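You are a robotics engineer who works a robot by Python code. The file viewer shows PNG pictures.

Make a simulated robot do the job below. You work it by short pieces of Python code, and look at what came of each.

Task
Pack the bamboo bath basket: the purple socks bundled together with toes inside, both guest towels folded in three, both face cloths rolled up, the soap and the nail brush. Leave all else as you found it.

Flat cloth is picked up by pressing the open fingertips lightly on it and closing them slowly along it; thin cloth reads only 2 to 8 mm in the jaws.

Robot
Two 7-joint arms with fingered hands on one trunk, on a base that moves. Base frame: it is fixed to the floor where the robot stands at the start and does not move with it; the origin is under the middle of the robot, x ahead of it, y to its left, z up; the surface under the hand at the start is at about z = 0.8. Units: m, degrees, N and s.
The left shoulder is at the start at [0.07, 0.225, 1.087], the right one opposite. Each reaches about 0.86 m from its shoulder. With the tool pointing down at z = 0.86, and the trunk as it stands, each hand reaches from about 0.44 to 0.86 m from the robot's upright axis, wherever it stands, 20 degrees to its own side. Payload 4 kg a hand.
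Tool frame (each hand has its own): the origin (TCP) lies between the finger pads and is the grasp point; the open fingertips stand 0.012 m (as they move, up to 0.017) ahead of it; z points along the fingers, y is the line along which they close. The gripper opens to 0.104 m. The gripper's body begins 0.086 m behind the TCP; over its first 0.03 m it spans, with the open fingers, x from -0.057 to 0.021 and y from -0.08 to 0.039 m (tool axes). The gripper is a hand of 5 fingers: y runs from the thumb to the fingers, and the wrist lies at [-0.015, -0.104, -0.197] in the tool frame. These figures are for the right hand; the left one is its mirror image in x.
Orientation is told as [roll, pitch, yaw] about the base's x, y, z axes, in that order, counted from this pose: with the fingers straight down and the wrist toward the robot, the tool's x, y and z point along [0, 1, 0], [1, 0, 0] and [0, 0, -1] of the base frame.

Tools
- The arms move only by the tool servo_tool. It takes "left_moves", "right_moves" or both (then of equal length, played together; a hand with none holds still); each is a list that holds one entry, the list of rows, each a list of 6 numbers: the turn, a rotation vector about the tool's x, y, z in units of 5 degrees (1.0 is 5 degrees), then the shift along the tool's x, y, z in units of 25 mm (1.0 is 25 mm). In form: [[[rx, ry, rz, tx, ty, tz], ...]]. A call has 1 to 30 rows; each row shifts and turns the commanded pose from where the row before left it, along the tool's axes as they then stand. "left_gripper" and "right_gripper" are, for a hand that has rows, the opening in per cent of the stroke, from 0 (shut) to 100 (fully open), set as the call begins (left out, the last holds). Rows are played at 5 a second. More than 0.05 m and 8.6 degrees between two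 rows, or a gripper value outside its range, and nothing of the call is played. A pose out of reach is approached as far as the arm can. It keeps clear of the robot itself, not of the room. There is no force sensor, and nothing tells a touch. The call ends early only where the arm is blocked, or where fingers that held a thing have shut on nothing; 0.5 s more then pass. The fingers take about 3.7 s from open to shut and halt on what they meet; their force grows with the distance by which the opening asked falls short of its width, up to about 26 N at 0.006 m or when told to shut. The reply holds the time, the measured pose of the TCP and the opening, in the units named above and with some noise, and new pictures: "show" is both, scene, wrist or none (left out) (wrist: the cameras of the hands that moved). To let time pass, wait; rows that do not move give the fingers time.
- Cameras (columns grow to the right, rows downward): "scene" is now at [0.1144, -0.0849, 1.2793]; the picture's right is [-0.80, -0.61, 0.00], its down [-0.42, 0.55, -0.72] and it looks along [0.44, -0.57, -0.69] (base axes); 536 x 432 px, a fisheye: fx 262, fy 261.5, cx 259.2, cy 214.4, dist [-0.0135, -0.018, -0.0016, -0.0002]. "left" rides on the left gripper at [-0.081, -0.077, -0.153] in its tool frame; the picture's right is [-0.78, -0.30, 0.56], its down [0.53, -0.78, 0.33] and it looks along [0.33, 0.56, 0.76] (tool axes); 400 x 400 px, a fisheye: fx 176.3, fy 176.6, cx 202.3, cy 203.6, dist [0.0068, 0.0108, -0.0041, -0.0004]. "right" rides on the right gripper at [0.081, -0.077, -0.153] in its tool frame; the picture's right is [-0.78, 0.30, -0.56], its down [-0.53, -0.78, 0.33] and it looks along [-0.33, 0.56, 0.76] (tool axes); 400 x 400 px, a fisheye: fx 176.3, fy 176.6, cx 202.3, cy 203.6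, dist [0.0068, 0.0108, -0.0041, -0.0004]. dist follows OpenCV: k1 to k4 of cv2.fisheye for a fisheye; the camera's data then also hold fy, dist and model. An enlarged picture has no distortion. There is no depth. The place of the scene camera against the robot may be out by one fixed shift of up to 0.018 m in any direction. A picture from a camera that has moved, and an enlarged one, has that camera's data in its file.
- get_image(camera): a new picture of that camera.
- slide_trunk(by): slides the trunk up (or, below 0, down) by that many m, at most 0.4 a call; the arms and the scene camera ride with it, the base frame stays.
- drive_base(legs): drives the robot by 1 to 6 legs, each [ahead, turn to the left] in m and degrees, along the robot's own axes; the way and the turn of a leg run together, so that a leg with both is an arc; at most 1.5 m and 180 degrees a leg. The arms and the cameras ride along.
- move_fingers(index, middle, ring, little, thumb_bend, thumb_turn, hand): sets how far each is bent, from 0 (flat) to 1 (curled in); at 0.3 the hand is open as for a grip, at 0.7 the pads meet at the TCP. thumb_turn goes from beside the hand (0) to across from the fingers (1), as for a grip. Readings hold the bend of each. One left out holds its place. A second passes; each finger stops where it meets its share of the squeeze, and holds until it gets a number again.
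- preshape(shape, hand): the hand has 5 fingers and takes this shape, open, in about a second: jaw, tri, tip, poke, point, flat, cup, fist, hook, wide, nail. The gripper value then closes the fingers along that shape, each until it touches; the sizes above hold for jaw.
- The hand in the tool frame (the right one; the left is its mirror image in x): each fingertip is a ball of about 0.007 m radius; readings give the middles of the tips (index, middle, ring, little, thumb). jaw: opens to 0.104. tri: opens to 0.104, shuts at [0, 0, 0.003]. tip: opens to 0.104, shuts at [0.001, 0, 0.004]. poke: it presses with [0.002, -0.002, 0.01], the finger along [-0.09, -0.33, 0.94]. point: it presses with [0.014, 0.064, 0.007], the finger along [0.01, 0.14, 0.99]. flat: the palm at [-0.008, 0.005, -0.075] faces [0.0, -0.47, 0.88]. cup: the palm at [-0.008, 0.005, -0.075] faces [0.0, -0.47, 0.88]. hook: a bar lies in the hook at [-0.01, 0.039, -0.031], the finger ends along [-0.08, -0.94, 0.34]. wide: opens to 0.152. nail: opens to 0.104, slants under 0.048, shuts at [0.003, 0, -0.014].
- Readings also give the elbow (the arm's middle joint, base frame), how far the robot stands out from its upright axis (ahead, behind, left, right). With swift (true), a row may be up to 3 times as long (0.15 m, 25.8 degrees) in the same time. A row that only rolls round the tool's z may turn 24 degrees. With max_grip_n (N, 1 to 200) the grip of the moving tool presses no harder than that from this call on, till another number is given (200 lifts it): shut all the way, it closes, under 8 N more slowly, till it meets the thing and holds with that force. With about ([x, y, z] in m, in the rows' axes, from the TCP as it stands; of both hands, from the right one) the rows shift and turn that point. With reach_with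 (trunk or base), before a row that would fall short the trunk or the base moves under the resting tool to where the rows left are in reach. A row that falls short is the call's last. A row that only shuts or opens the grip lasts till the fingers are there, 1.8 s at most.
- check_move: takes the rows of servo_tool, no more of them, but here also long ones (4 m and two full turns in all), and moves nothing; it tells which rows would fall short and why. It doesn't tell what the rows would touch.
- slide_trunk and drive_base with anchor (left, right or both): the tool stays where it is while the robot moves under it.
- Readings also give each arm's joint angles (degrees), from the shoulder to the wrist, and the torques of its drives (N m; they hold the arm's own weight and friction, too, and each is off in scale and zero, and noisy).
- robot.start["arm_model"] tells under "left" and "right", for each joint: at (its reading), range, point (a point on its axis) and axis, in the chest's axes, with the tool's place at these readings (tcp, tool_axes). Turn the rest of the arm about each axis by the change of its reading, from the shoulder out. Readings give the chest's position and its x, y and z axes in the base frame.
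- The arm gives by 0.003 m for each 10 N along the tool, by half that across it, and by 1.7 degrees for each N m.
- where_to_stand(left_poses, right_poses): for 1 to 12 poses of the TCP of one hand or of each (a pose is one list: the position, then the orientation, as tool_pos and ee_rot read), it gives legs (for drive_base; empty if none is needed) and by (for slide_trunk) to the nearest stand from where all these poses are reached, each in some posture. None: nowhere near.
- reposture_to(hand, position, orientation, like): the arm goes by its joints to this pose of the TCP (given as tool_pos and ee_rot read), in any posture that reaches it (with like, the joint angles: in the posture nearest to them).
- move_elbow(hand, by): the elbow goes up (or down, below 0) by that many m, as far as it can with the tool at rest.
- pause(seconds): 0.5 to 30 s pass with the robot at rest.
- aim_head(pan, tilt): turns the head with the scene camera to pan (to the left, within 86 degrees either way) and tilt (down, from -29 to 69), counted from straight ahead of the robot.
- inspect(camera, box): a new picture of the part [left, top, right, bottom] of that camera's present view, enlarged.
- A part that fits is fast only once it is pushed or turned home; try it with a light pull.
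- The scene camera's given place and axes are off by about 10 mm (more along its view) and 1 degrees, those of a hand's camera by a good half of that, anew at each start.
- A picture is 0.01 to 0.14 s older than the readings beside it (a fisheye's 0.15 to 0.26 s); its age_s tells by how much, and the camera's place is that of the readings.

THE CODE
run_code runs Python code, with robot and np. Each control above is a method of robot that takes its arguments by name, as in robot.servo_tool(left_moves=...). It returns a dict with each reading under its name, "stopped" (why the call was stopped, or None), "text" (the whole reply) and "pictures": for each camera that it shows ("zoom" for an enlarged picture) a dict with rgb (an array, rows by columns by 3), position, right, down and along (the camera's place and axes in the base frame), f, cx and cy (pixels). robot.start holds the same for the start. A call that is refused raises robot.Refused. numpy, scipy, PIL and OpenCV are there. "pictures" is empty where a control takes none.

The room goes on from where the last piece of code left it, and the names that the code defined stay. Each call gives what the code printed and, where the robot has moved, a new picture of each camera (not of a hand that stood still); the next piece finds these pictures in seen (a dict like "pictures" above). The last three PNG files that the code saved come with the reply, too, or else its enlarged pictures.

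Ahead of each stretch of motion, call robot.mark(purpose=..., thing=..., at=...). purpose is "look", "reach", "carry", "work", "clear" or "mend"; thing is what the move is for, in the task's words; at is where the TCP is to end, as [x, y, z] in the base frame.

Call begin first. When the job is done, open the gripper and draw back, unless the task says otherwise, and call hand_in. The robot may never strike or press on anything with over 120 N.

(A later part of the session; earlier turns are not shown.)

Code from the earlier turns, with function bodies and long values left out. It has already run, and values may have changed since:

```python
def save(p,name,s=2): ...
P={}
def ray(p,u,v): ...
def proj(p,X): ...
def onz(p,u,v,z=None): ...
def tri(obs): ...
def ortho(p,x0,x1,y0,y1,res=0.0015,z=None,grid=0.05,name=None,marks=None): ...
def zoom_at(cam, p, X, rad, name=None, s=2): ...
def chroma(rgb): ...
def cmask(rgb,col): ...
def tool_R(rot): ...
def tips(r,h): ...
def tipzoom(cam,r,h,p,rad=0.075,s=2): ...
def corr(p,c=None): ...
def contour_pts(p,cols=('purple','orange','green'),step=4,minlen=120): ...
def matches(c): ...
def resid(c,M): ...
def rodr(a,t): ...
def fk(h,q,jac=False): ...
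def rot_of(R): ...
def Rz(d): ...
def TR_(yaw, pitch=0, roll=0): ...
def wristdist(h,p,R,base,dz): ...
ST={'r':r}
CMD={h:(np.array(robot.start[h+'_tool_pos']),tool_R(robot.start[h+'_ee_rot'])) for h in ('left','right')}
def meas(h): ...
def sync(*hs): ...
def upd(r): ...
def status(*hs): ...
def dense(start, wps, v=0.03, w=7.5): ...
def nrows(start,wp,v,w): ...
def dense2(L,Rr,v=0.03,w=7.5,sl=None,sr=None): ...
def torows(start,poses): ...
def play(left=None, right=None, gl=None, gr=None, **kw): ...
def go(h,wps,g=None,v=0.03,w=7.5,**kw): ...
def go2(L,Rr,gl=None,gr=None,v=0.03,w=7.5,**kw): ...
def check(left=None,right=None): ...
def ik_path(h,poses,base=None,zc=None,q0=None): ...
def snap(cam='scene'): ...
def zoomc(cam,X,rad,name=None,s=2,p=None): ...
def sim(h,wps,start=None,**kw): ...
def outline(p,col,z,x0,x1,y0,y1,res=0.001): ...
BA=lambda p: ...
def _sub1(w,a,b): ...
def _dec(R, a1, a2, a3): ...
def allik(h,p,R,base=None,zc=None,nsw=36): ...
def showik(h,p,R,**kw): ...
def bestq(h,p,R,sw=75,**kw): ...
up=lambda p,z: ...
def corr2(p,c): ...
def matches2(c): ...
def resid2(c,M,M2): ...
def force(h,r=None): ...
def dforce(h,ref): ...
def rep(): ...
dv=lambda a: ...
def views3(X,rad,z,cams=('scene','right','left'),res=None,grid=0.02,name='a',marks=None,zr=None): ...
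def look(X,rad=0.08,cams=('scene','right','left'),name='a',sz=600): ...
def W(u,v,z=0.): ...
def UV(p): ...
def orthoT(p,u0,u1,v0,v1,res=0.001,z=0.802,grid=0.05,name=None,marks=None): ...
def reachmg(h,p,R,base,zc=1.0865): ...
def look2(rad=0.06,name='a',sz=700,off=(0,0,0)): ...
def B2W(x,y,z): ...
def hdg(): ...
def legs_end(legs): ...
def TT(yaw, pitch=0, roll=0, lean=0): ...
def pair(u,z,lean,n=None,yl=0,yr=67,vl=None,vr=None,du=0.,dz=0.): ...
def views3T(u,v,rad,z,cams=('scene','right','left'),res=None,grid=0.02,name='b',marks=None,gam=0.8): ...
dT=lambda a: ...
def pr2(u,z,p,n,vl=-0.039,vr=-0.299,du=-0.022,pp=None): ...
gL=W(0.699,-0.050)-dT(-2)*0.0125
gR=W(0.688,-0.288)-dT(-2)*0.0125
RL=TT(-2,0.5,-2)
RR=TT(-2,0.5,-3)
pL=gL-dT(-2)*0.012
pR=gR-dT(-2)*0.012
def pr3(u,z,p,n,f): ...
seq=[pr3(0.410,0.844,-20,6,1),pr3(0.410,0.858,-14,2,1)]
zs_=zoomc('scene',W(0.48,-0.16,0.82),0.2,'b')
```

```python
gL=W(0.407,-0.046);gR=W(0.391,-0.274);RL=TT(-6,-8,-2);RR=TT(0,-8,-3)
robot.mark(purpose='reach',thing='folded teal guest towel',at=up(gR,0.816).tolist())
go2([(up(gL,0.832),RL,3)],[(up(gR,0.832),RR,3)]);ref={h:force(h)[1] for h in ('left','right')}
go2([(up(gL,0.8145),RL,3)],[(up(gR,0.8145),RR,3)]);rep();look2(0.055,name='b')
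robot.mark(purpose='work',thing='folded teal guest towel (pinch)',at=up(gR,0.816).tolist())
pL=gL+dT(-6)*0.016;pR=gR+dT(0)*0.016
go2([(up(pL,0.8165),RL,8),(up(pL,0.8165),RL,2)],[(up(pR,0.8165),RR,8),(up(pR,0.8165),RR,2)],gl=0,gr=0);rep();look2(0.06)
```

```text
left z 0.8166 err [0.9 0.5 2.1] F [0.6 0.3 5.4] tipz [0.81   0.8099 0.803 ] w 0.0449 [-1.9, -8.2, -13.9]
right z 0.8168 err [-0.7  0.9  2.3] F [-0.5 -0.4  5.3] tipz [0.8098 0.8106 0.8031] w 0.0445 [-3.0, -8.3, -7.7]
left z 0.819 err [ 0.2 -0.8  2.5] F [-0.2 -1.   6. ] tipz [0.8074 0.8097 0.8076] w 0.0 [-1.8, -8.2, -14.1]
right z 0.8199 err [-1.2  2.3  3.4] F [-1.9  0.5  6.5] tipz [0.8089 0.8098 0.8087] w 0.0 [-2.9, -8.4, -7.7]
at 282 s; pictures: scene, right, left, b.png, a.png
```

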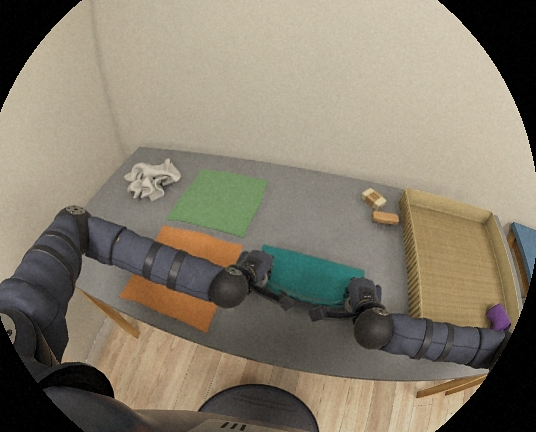

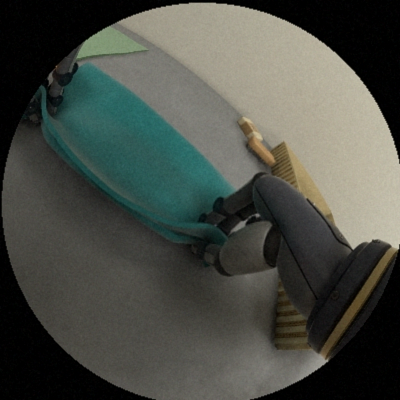

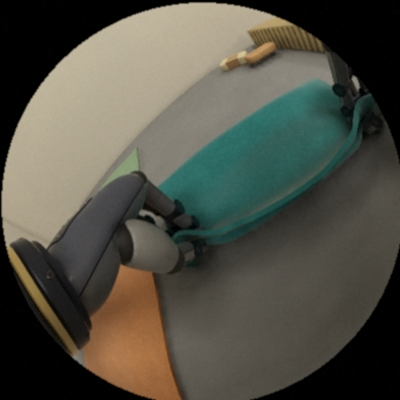

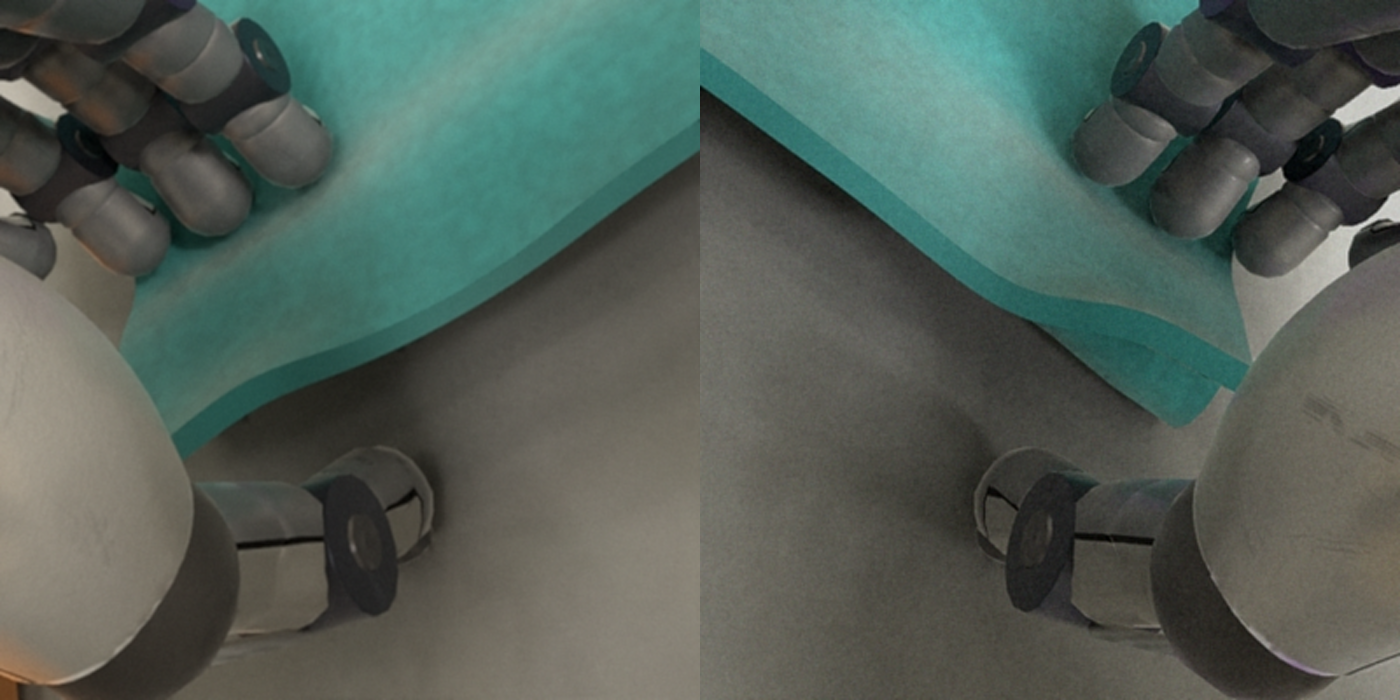

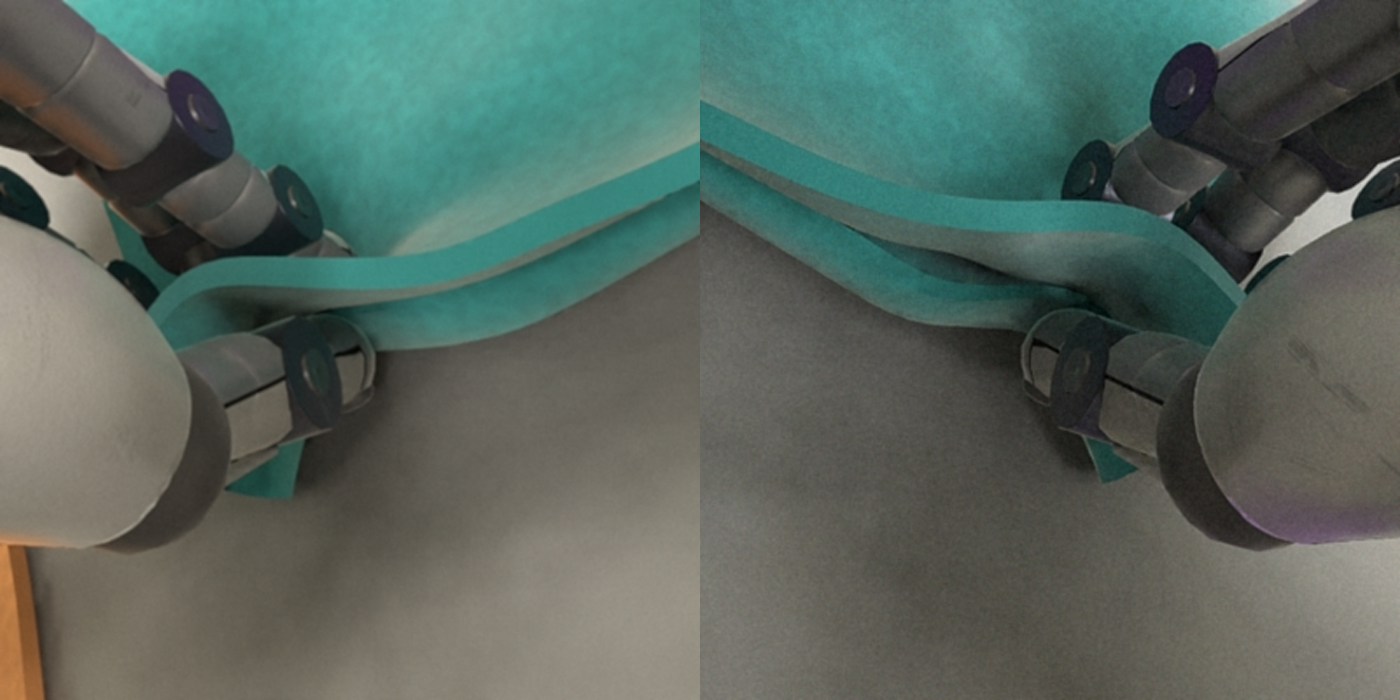

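```python
robot.mark(purpose='carry',thing='folded teal guest towel',at=W(0.66,-0.735,0.83).tolist())
L=[(up(pL,0.84)+W(0.008,0),RL,2),(W(0.50,-0.043,0.95),TT(-3,-10,-2),6),(W(0.52,-0.032,1.07),TT(0,-14,-2),5)]
Rr=[(up(pR,0.84)+W(0.008,0),RR,2),(W(0.49,-0.272,0.95),TT(2,-10,-3),6),(W(0.524,-0.261,1.07),TT(5,-14,-3),5)]
go2(L,Rr);status()
zs_=zoomc('scene',W(0.52,-0.15,1.0),0.2,'b')
legs=[[0,-86.5],[0.42,0],[0,84]];legs_end(legs)
```

```text
left [ 0.5125 -0.1019  1.069 ] rot [-1.6, -13.9, -7.9] err mm [ 1.3 -1.4 -1. ] deg 0.4 w 0.0 q [90.9, 39.9, -88.7, 118.3, 41.6, -79.5, 81.6] elb [0.32, 0.246, 1.228]
right [ 0.4841 -0.3265  1.0702] rot [-3.1, -14.2, -2.7] err mm [-0.8  1.5  0.2] deg 0.3 w 0.0 q [73.4, 41.2, -68.1, 120.2, 35.4, -88.5, 65.0] elb [0.21, -0.597, 1.156]
t 285.1 base [-0.0598, -0.1391, -6.7] chest z 1.2233
   uv [-0.0409 -0.1458] rel -85.6
   uv [-0.0087 -0.5645] rel -85.6
   uv [-0.0087 -0.5645] rel -1.6
at 286 s; pictures: scene, right, left, b.png
```

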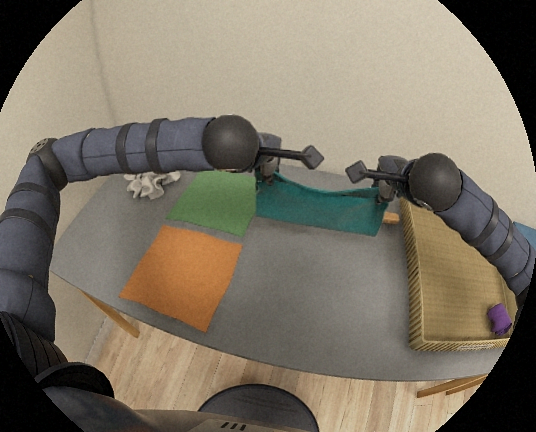

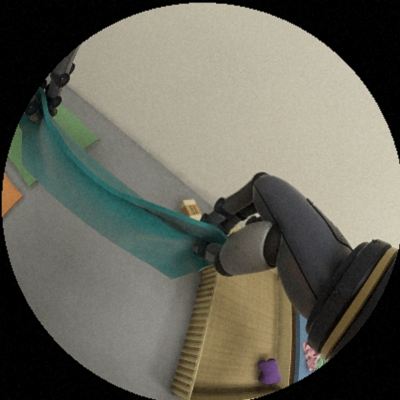

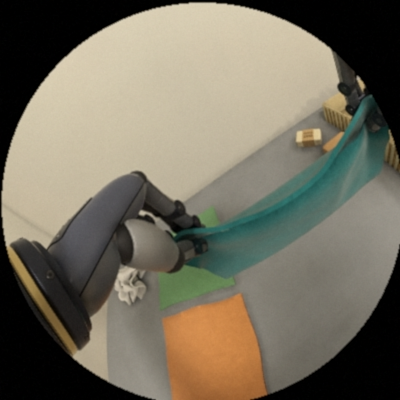

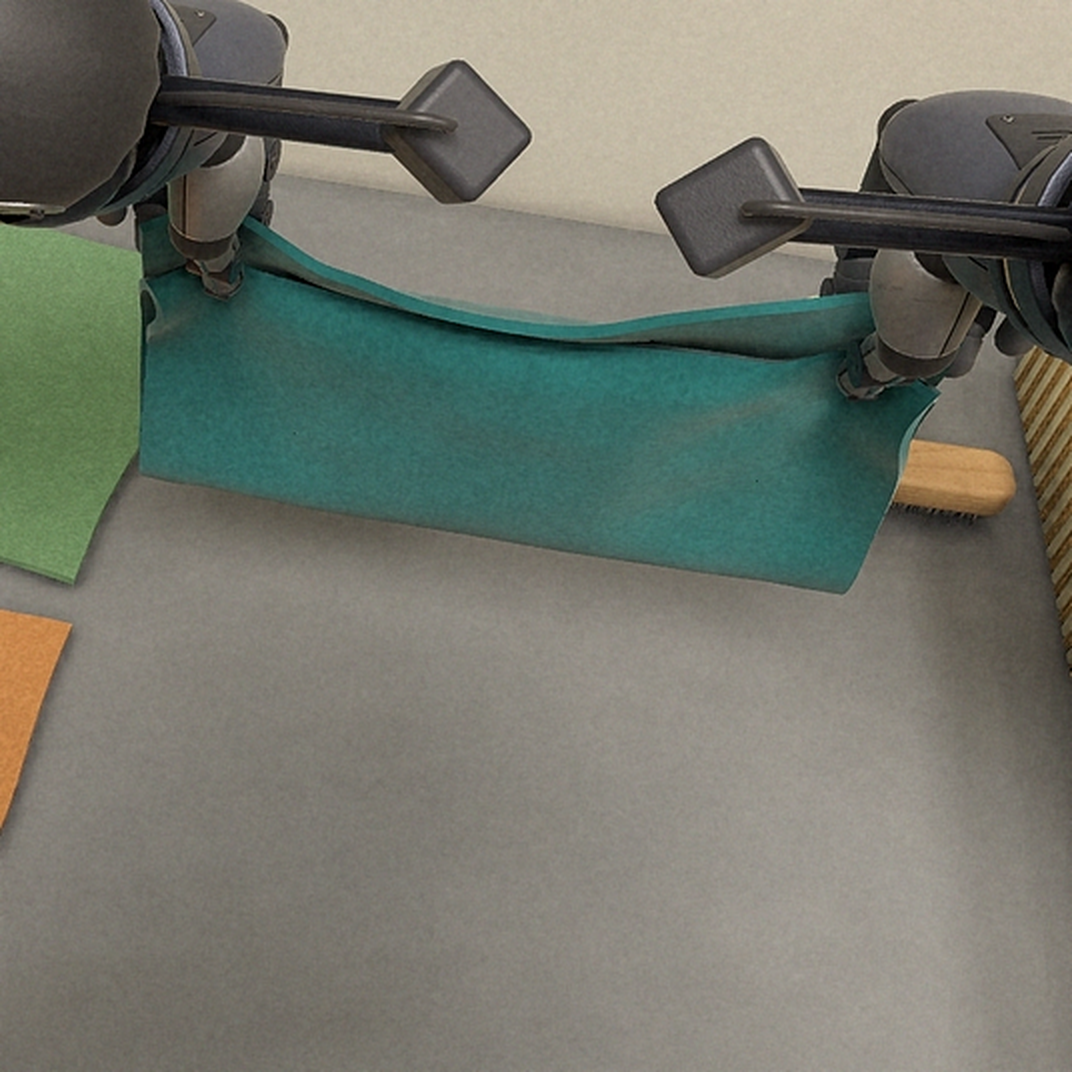

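```python
status()
print(legs, legs_end(legs))
import inspect as _i
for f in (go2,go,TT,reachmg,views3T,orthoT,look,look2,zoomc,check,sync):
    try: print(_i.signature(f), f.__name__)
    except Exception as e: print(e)
p=snap('scene'); save(p,'s.png')
```

```text
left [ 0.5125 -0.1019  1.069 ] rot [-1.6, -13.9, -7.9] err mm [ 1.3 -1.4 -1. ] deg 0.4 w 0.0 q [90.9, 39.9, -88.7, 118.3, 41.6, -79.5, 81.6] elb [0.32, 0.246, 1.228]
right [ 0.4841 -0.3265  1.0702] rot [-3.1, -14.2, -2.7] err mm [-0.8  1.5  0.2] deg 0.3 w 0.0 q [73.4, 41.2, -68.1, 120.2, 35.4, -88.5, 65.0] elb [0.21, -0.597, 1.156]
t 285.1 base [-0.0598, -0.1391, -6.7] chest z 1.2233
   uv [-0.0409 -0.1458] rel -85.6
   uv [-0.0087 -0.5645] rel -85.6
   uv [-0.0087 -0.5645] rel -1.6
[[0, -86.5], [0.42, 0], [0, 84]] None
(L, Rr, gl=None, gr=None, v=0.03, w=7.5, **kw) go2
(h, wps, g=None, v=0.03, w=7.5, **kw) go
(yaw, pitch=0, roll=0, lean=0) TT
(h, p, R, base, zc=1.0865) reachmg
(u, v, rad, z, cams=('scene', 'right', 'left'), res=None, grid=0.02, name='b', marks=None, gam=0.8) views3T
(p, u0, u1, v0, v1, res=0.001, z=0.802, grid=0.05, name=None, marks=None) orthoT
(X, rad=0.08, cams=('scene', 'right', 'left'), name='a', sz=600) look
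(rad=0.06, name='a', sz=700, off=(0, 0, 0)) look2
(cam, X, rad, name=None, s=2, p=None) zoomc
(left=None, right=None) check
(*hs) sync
at 286 s; pictures: s.png.png
```

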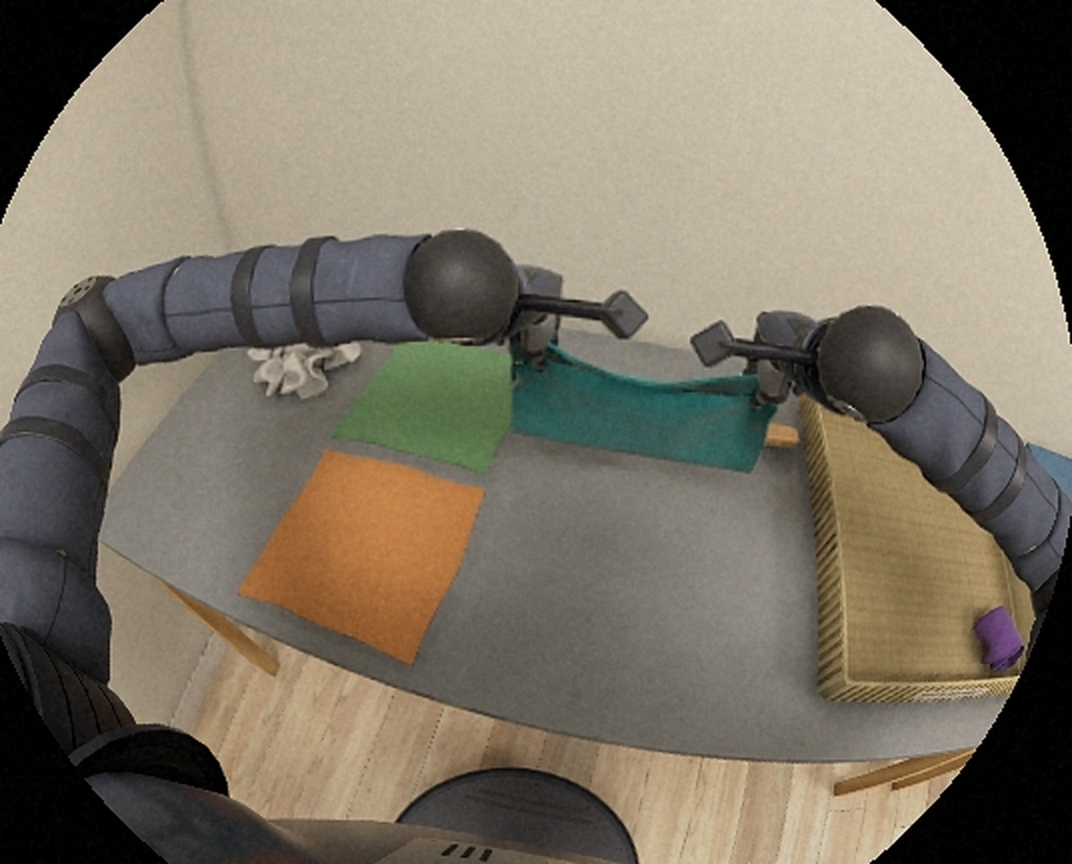

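```python
print(list(P.keys()))
save(robot.start['pictures']['scene'],'s0')
```

```text
['s0', 'r0', 'l0', 'z_blue', 's1', 'z_heaps', 'z_socks']
at 286 s; pictures: s0.png
```

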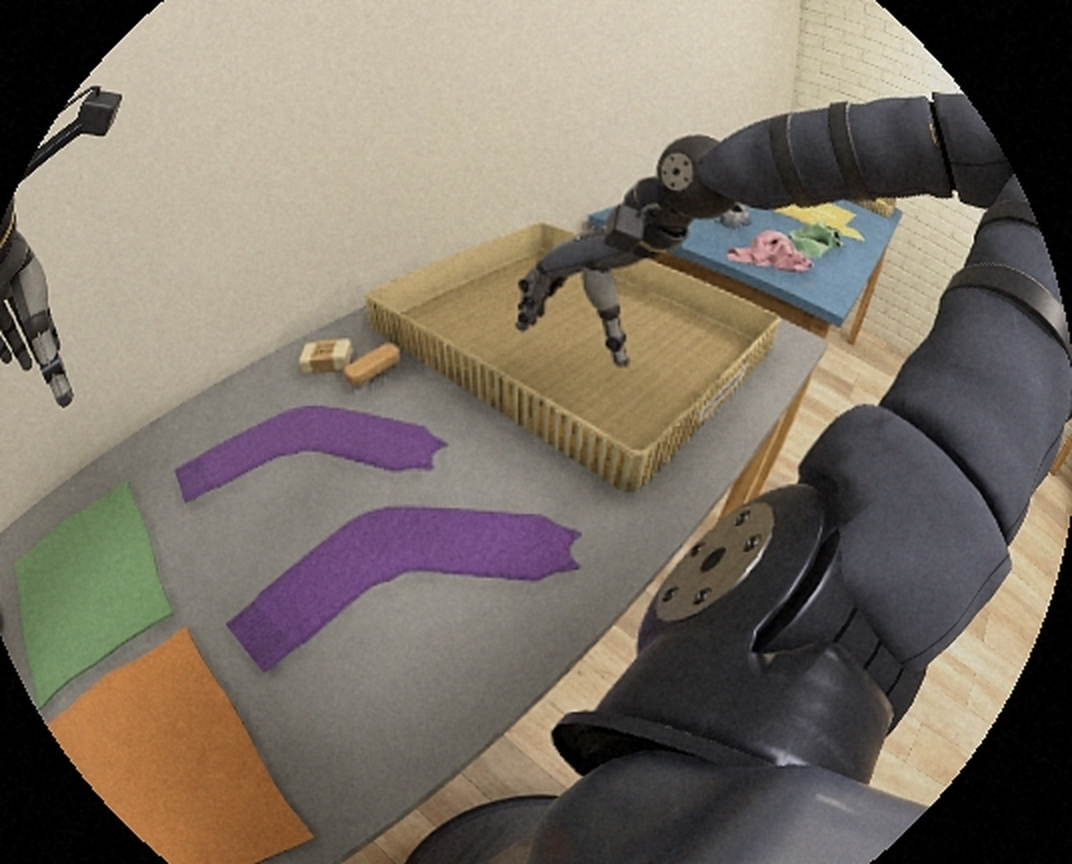

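```python
robot.mark(purpose='carry',thing='folded teal guest towel',at=[float(x) for x in W(0.65,-0.505,0.83)])
r=robot.drive_base(legs=legs); upd(r); sync(); status()
print(r['stopped'])
for h in ('left','right'):
    print(h, UV(CMD[h][0]), CMD[h][0][2])
print(hdg())
```

```text
left [ 0.4888 -0.541   1.0687] rot [-1.6, -13.8, -9.9] err mm [0. 0. 0.] deg 0.0 w 0.0 q [90.6, 39.9, -88.5, 118.4, 41.6, -79.5, 81.5] elb [0.309, -0.186, 1.227]
right [ 0.453  -0.7643  1.0698] rot [-3.1, -14.0, -4.1] err mm [0. 0. 0.] deg 0.0 w 0.0 q [73.3, 41.4, -67.9, 120.2, 35.8, -88.2, 64.4] elb [0.17, -1.025, 1.156]
t 296.2 base [-0.0823, -0.5556, -8.7] chest z 1.2233
None
left [ 0.5561 -0.4716] 1.0687
right [ 0.5501 -0.6977] 1.0698
-8.7
at 297 s; pictures: scene, right, left
```

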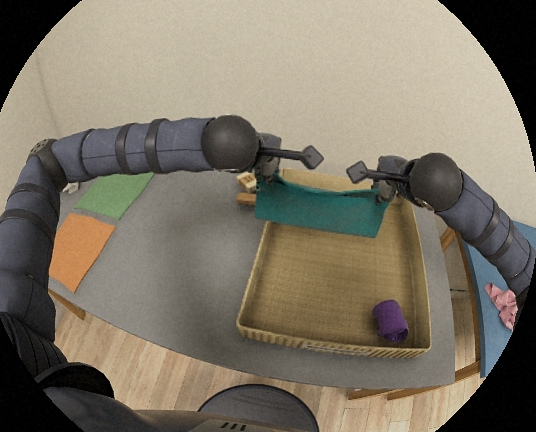

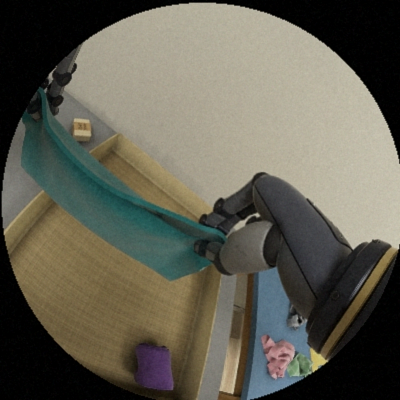

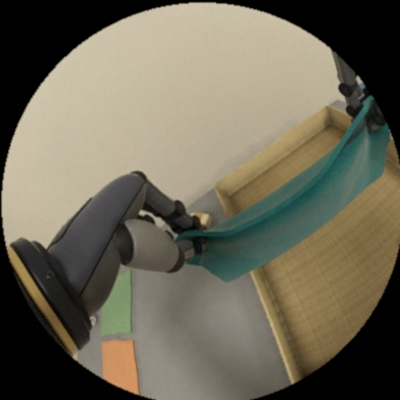

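```python
status()
ps=snap('scene')
orthoT(ps,0.2,0.95,-1.0,-0.3,res=0.001,z=0.872,name='o_rim')
look2(0.2,'a')
print(ST['r'].keys())
```

```text
left [ 0.4888 -0.541   1.0687] rot [-1.6, -13.8, -9.9] err mm [0. 0. 0.] deg 0.0 w 0.0 q [90.6, 39.9, -88.5, 118.4, 41.6, -79.5, 81.5] elb [0.309, -0.186, 1.227]
right [ 0.453  -0.7643  1.0698] rot [-3.1, -14.0, -4.1] err mm [0. 0. 0.] deg 0.0 w 0.0 q [73.3, 41.4, -67.9, 120.2, 35.8, -88.2, 64.4] elb [0.17, -1.025, 1.156]
t 296.2 base [-0.0823, -0.5556, -8.7] chest z 1.2233
dict_keys(['stopped', 'text', 'clock', 'left_tool_pos', 'left_ee_rot', 'left_grip_width', 'left_shape', 'left_bend', 'left_fingertips', 'left_joint angles', 'left_joint torques', 'left_elbow', 'right_tool_pos', 'right_ee_rot', 'right_grip_width', 'right_shape', 'right_bend', 'right_fingertips', 'right_joint angles', 'right_joint torques', 'right_elbow', 'trunk travel left (down, up)', 'robot x, y, heading', 'stands out', 'chest position', 'chest axes', 'head pan, tilt', 'pictures'])
at 298 s; pictures: o_rim.png, a.png
```

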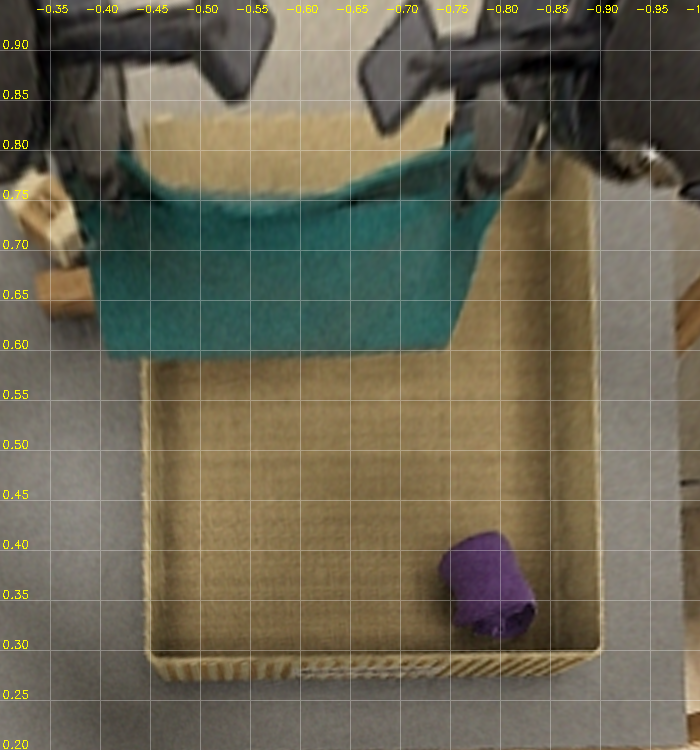

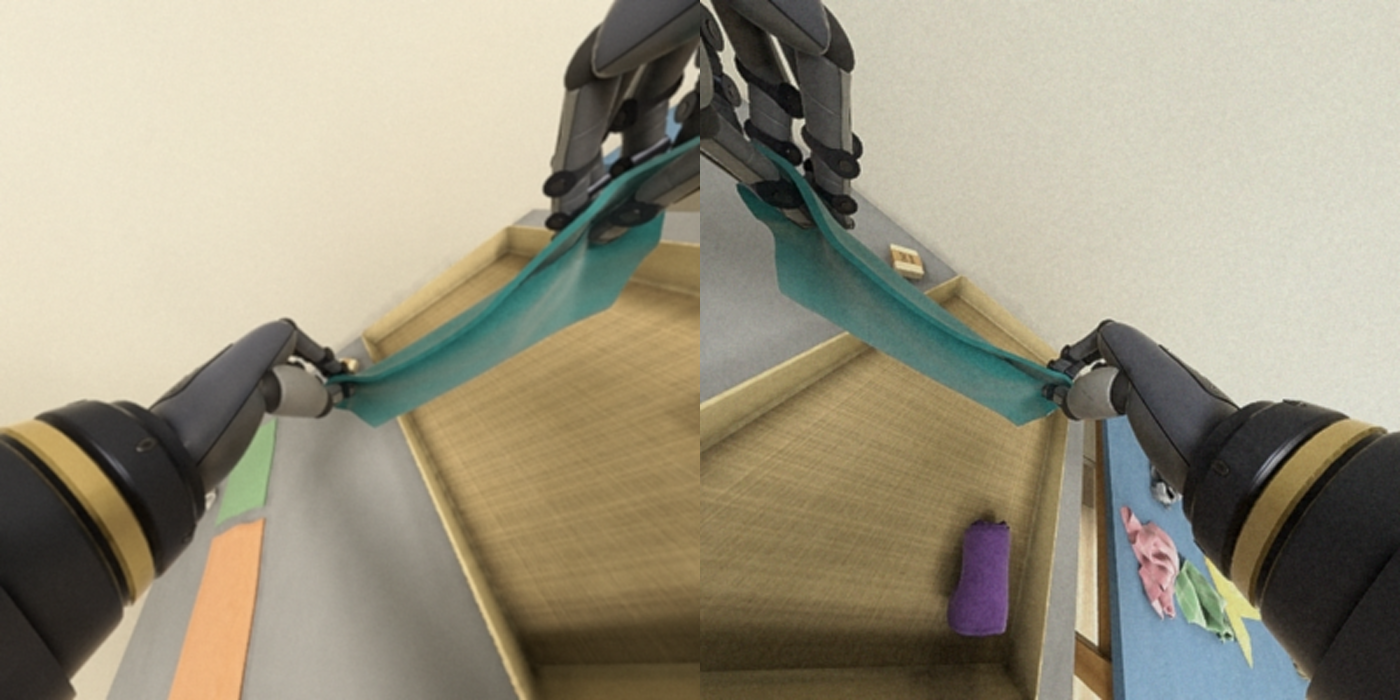

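```python
from PIL import Image
pl=snap('left'); pr=snap('right')
ims=[orthoT(p,0.25,0.92,-0.97,-0.37,res=0.001,z=0.872,name=n) for p,n in ((pl,'ol'),(pr,'or'))]
```

```text
at 298 s; pictures: ol.png, or.png
```

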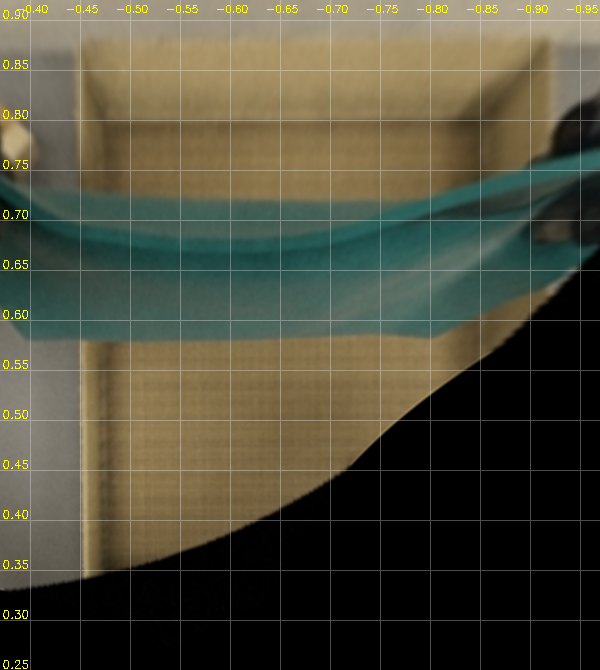

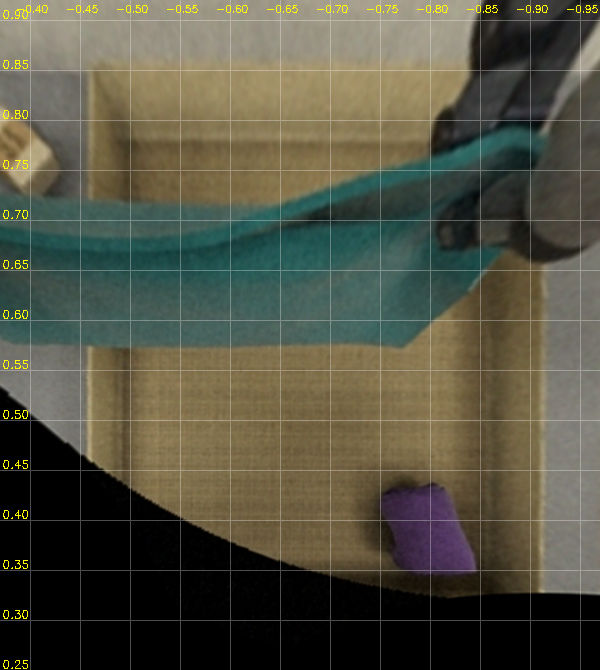

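```python
def both(u,z,pitch,vl=-0.530,vr=-0.759,n=None):
    L=(W(u,vl,z),TT(0,pitch,-2)); Rr=(W(u+0.004,vr,z),TT(4,pitch,-3))
    if n: L=L+(n,); Rr=Rr+(n,)
    return L,Rr
wp=[both(0.68,1.05,-18),both(0.755,1.0,-20),both(0.765,0.955,-20)]
L=[w[0] for w in wp]; Rr=[w[1] for w in wp]
wp2=[both(0.735,0.915,-26),both(0.69,0.87,-30),both(0.655,0.83,-28)]
check(L+[w[0] for w in wp2],Rr+[w[1] for w in wp2])
```

```text
every row is in reach
left fingertips at the last pose, as now bent (base frame): [[0.586, -0.62, 0.829], [0.587, -0.602, 0.83], [0.583, -0.584, 0.829], [0.582, -0.568, 0.84], [0.573, -0.612, 0.824]]
right fingertips at the last pose, as now bent (base frame): [[0.562, -0.832, 0.829], [0.558, -0.851, 0.829], [0.55, -0.867, 0.831], [0.545, -0.881, 0.844], [0.547, -0.838, 0.824]]
at 298 s; pictures: scene
```

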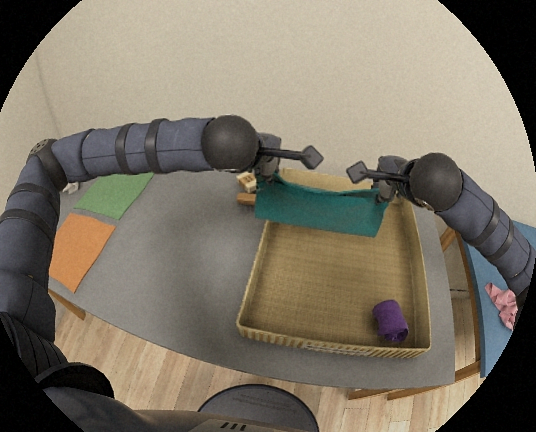

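```python
ref={h:force(h)[1] for h in ('left','right')}
go2(L,Rr,v=0.025); status()
ps=snap('scene')
zoomc('scene',W(0.76,-0.65,0.88),0.25,'z1')
look2(0.2,'a',off=(0,0,-0.08))
```

```text
left [ 0.6881 -0.626   0.9556] rot [-2.1, -20.0, -7.8] err mm [-0.1  0.5  0.6] deg 0.3 w 0.0 q [78.5, 12.4, -91.7, 59.5, 28.5, -48.9, 74.3] elb [0.341, -0.338, 1.157]
right [ 0.6614 -0.8543  0.9549] rot [-3.2, -19.9, -3.7] err mm [-0.5 -0.3 -0.1] deg 0.3 w 0.0 q [68.0, 28.0, -70.7, 65.3, 29.0, -44.4, 46.4] elb [0.208, -0.965, 1.116]
t 301.2 base [-0.0823, -0.5556, -8.8] chest z 1.2228
at 304 s; pictures: scene, right, left, z1.png, a.png
```

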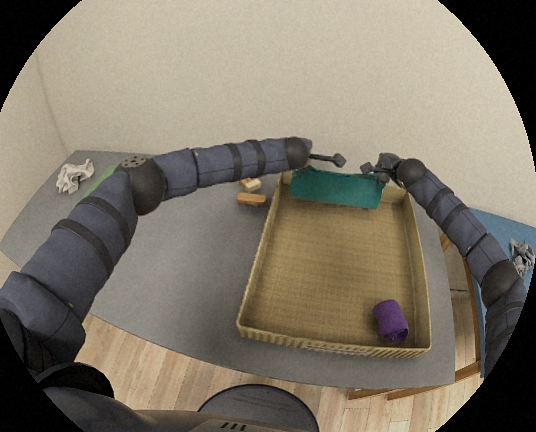

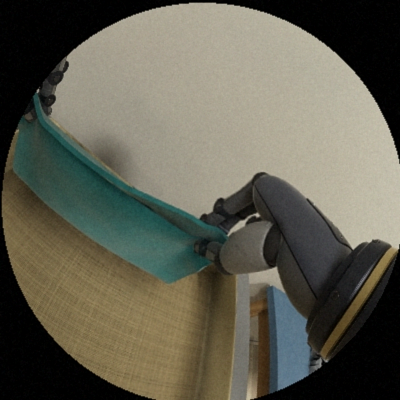

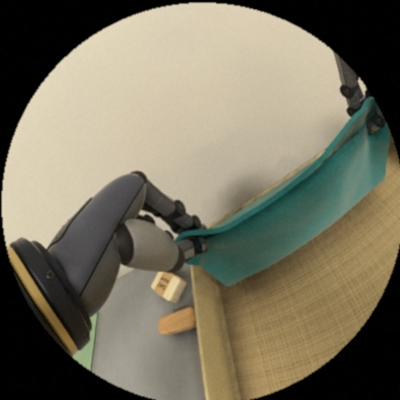

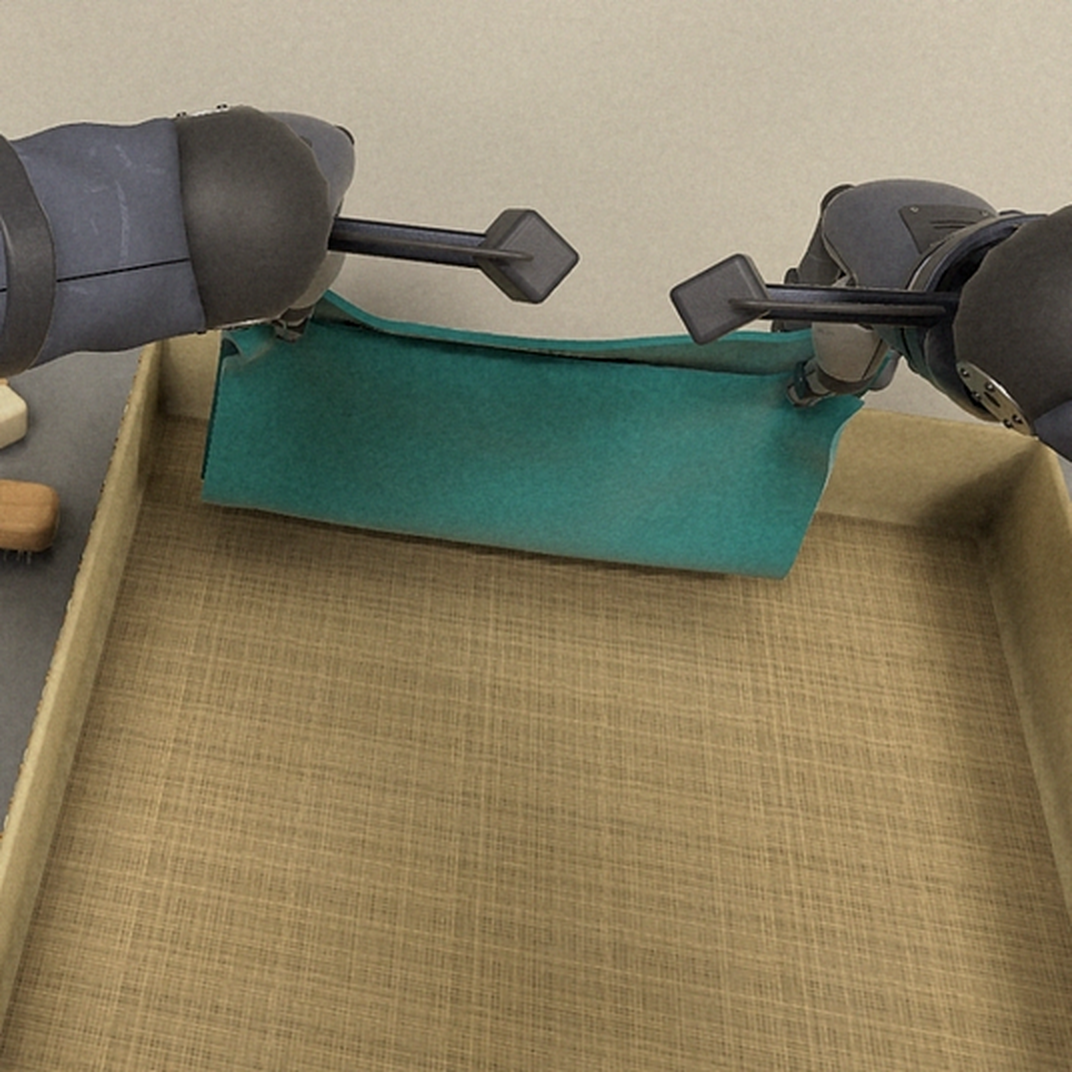

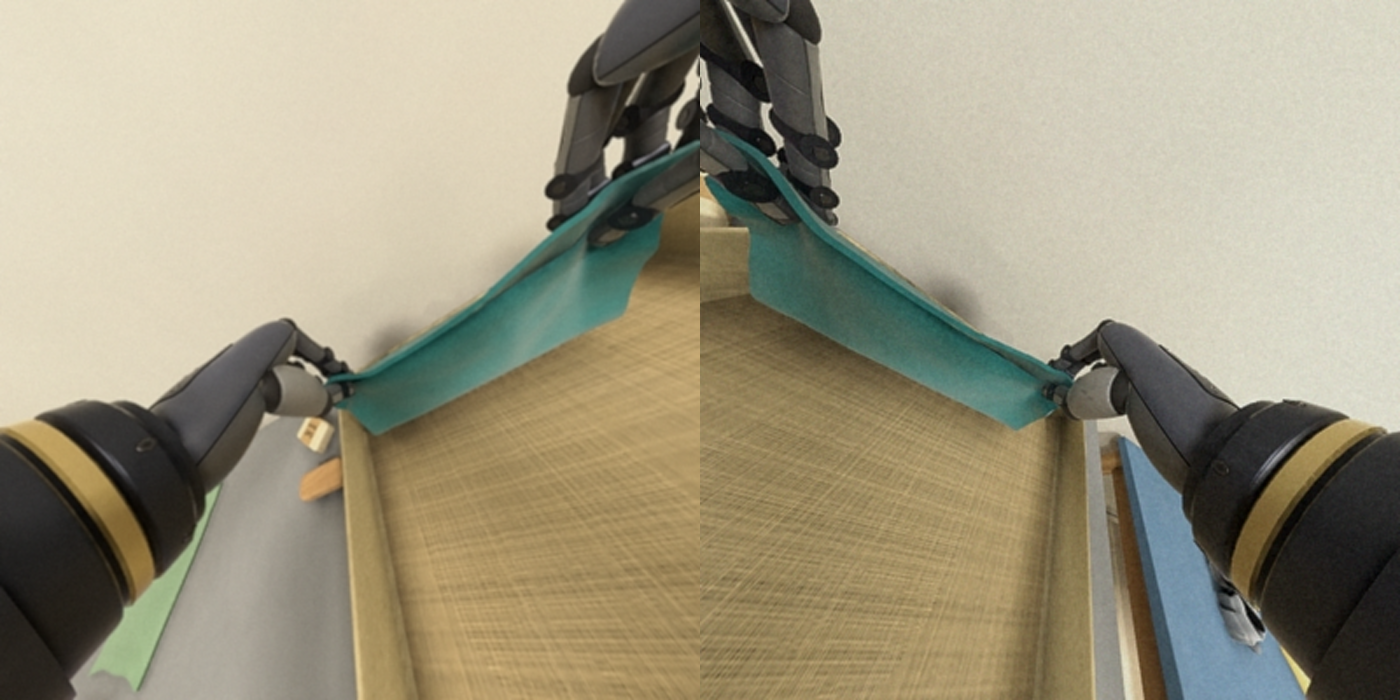

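```python
wp=[both(0.797,0.948,-22),both(0.785,0.936,-25),both(0.744,0.921,-30),both(0.708,0.892,-34),both(0.682,0.854,-34),both(0.671,0.829,-32)]
L=[w[0] for w in wp]; Rr=[w[1] for w in wp]
check(L,Rr)
go2(L,Rr,v=0.015); status(); rep()
zoomc('scene',W(0.72,-0.65,0.82),0.25,'z1')
look2(0.1,'a',off=(0,0,0))
```

```text
every row is in reach
left fingertips at the last pose, as now bent (base frame): [[0.602, -0.622, 0.828], [0.605, -0.604, 0.829], [0.599, -0.586, 0.828], [0.597, -0.57, 0.839], [0.59, -0.614, 0.822]]
right fingertips at the last pose, as now bent (base frame): [[0.578, -0.835, 0.828], [0.574, -0.853, 0.829], [0.566, -0.87, 0.83], [0.56, -0.884, 0.842], [0.564, -0.841, 0.823]]
left [ 0.5958 -0.6143  0.8301] rot [-2.1, -32.4, -7.7] err mm [ 0.8 -0.2  1.1] deg 0.4 w 0.0 q [61.3, 17.9, -98.6, 75.3, -12.7, -58.5, 106.4] elb [0.306, -0.301, 1.067]
right [ 0.5684 -0.842   0.8288] rot [-3.2, -32.1, -3.5] err mm [-0.3 -0.4 -0.2] deg 0.2 w 0.0 q [39.2, 34.0, -62.0, 81.5, -18.8, -38.3, 77.4] elb [0.11, -0.982, 1.009]
t 308.3 base [-0.0823, -0.5556, -8.8] chest z 1.2229
left z 0.8301 err [ 0.8 -0.2  1.1] F [ 7.5 -4.1 -6.9] tipz [0.822  0.8235 0.8161] w 0.0 [-2.1, -32.4, -7.7]
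right z 0.8288 err [-0.3 -0.4 -0.2] F [12.   1.3 -6.6] tipz [0.821  0.8219 0.8165] w 0.0 [-3.2, -32.1, -3.5]
at 309 s; pictures: scene, right, left, z1.png, a.png
```

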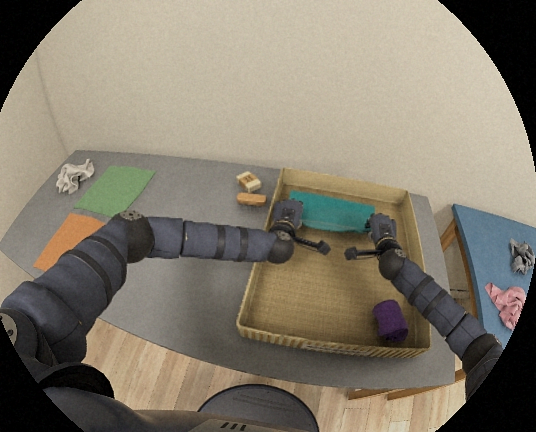

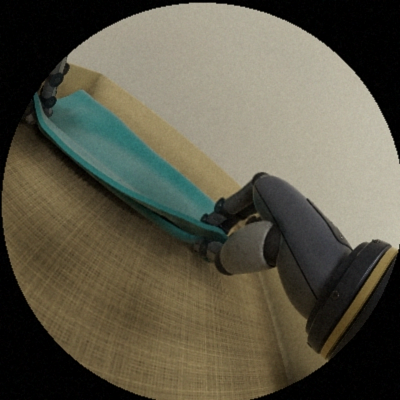

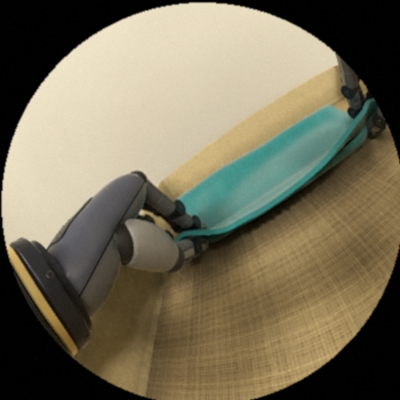

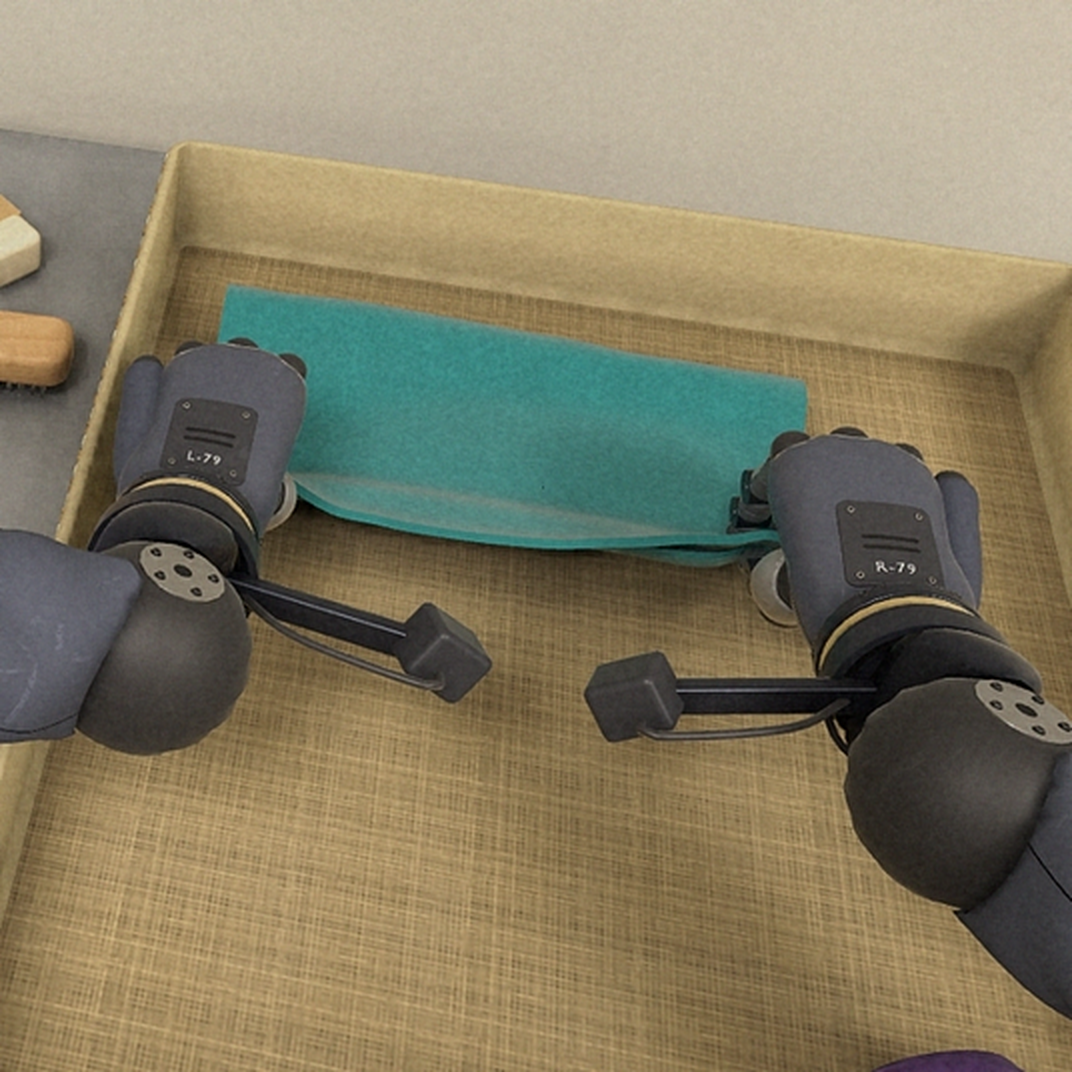

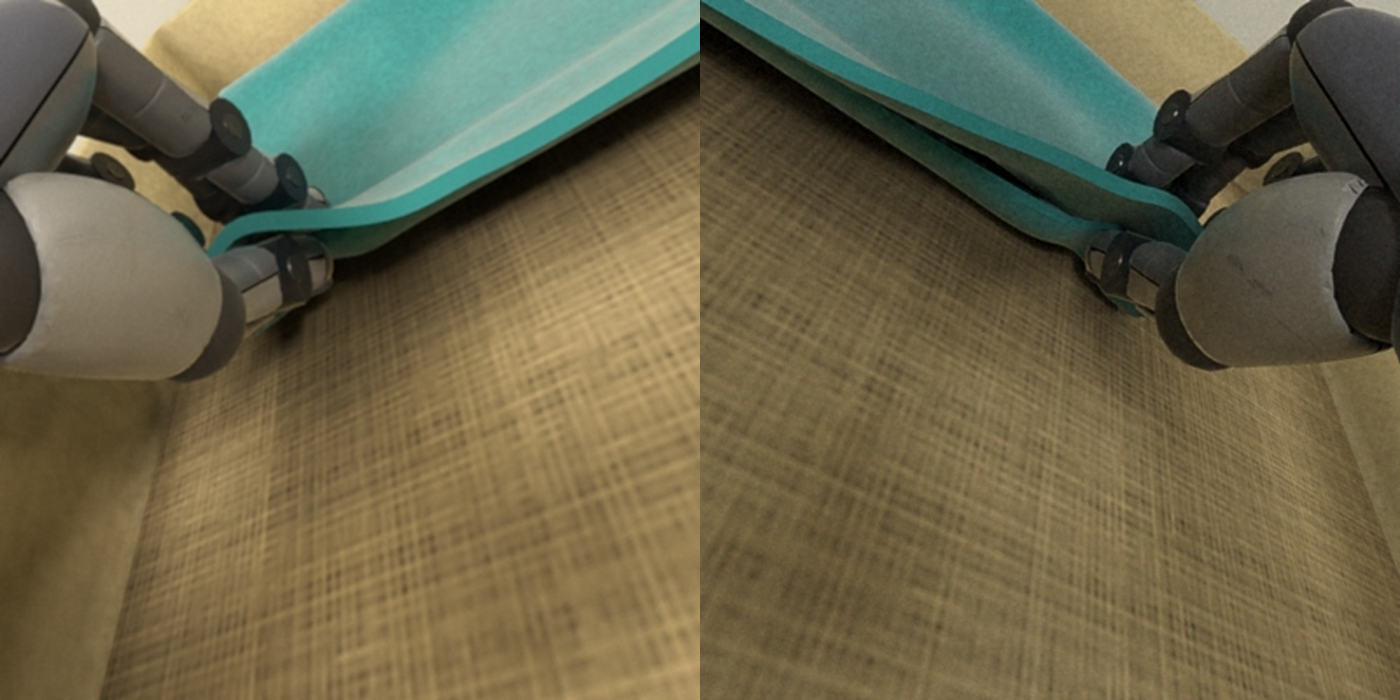

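```python
robot.mark(purpose='clear',thing='folded teal guest towel',at=[float(x) for x in W(0.652,-0.53,0.85)])
wp=[both(0.664,0.832,-28,n=3),both(0.652,0.838,-24,n=5),both(0.650,0.850,-22,n=2)]
go2([w[0] for w in wp],[w[1] for w in wp],gl=0.058,gr=0.058); status()
zoomc('scene',W(0.72,-0.65,0.82),0.25,'z1')
look2(0.1,'a',off=(0,0,-0.02))
```

```text
left [ 0.5747 -0.6114  0.8505] rot [-2.3, -22.0, -7.5] err mm [ 0.5 -0.1  0.5] deg 0.3 w 0.0581 q [65.3, 20.8, -95.9, 83.0, 4.7, -60.8, 95.1] elb [0.315, -0.286, 1.089]
right [ 0.5471 -0.839   0.8496] rot [-3.3, -21.9, -3.6] err mm [-0.8 -0.2 -0.4] deg 0.3 w 0.0569 q [45.9, 38.1, -66.1, 89.0, 3.4, -47.6, 64.7] elb [0.121, -1.003, 1.04]
t 311.3 base [-0.0823, -0.5556, -8.8] chest z 1.2228
at 311 s; pictures: scene, right, left, z1.png, a.png
```

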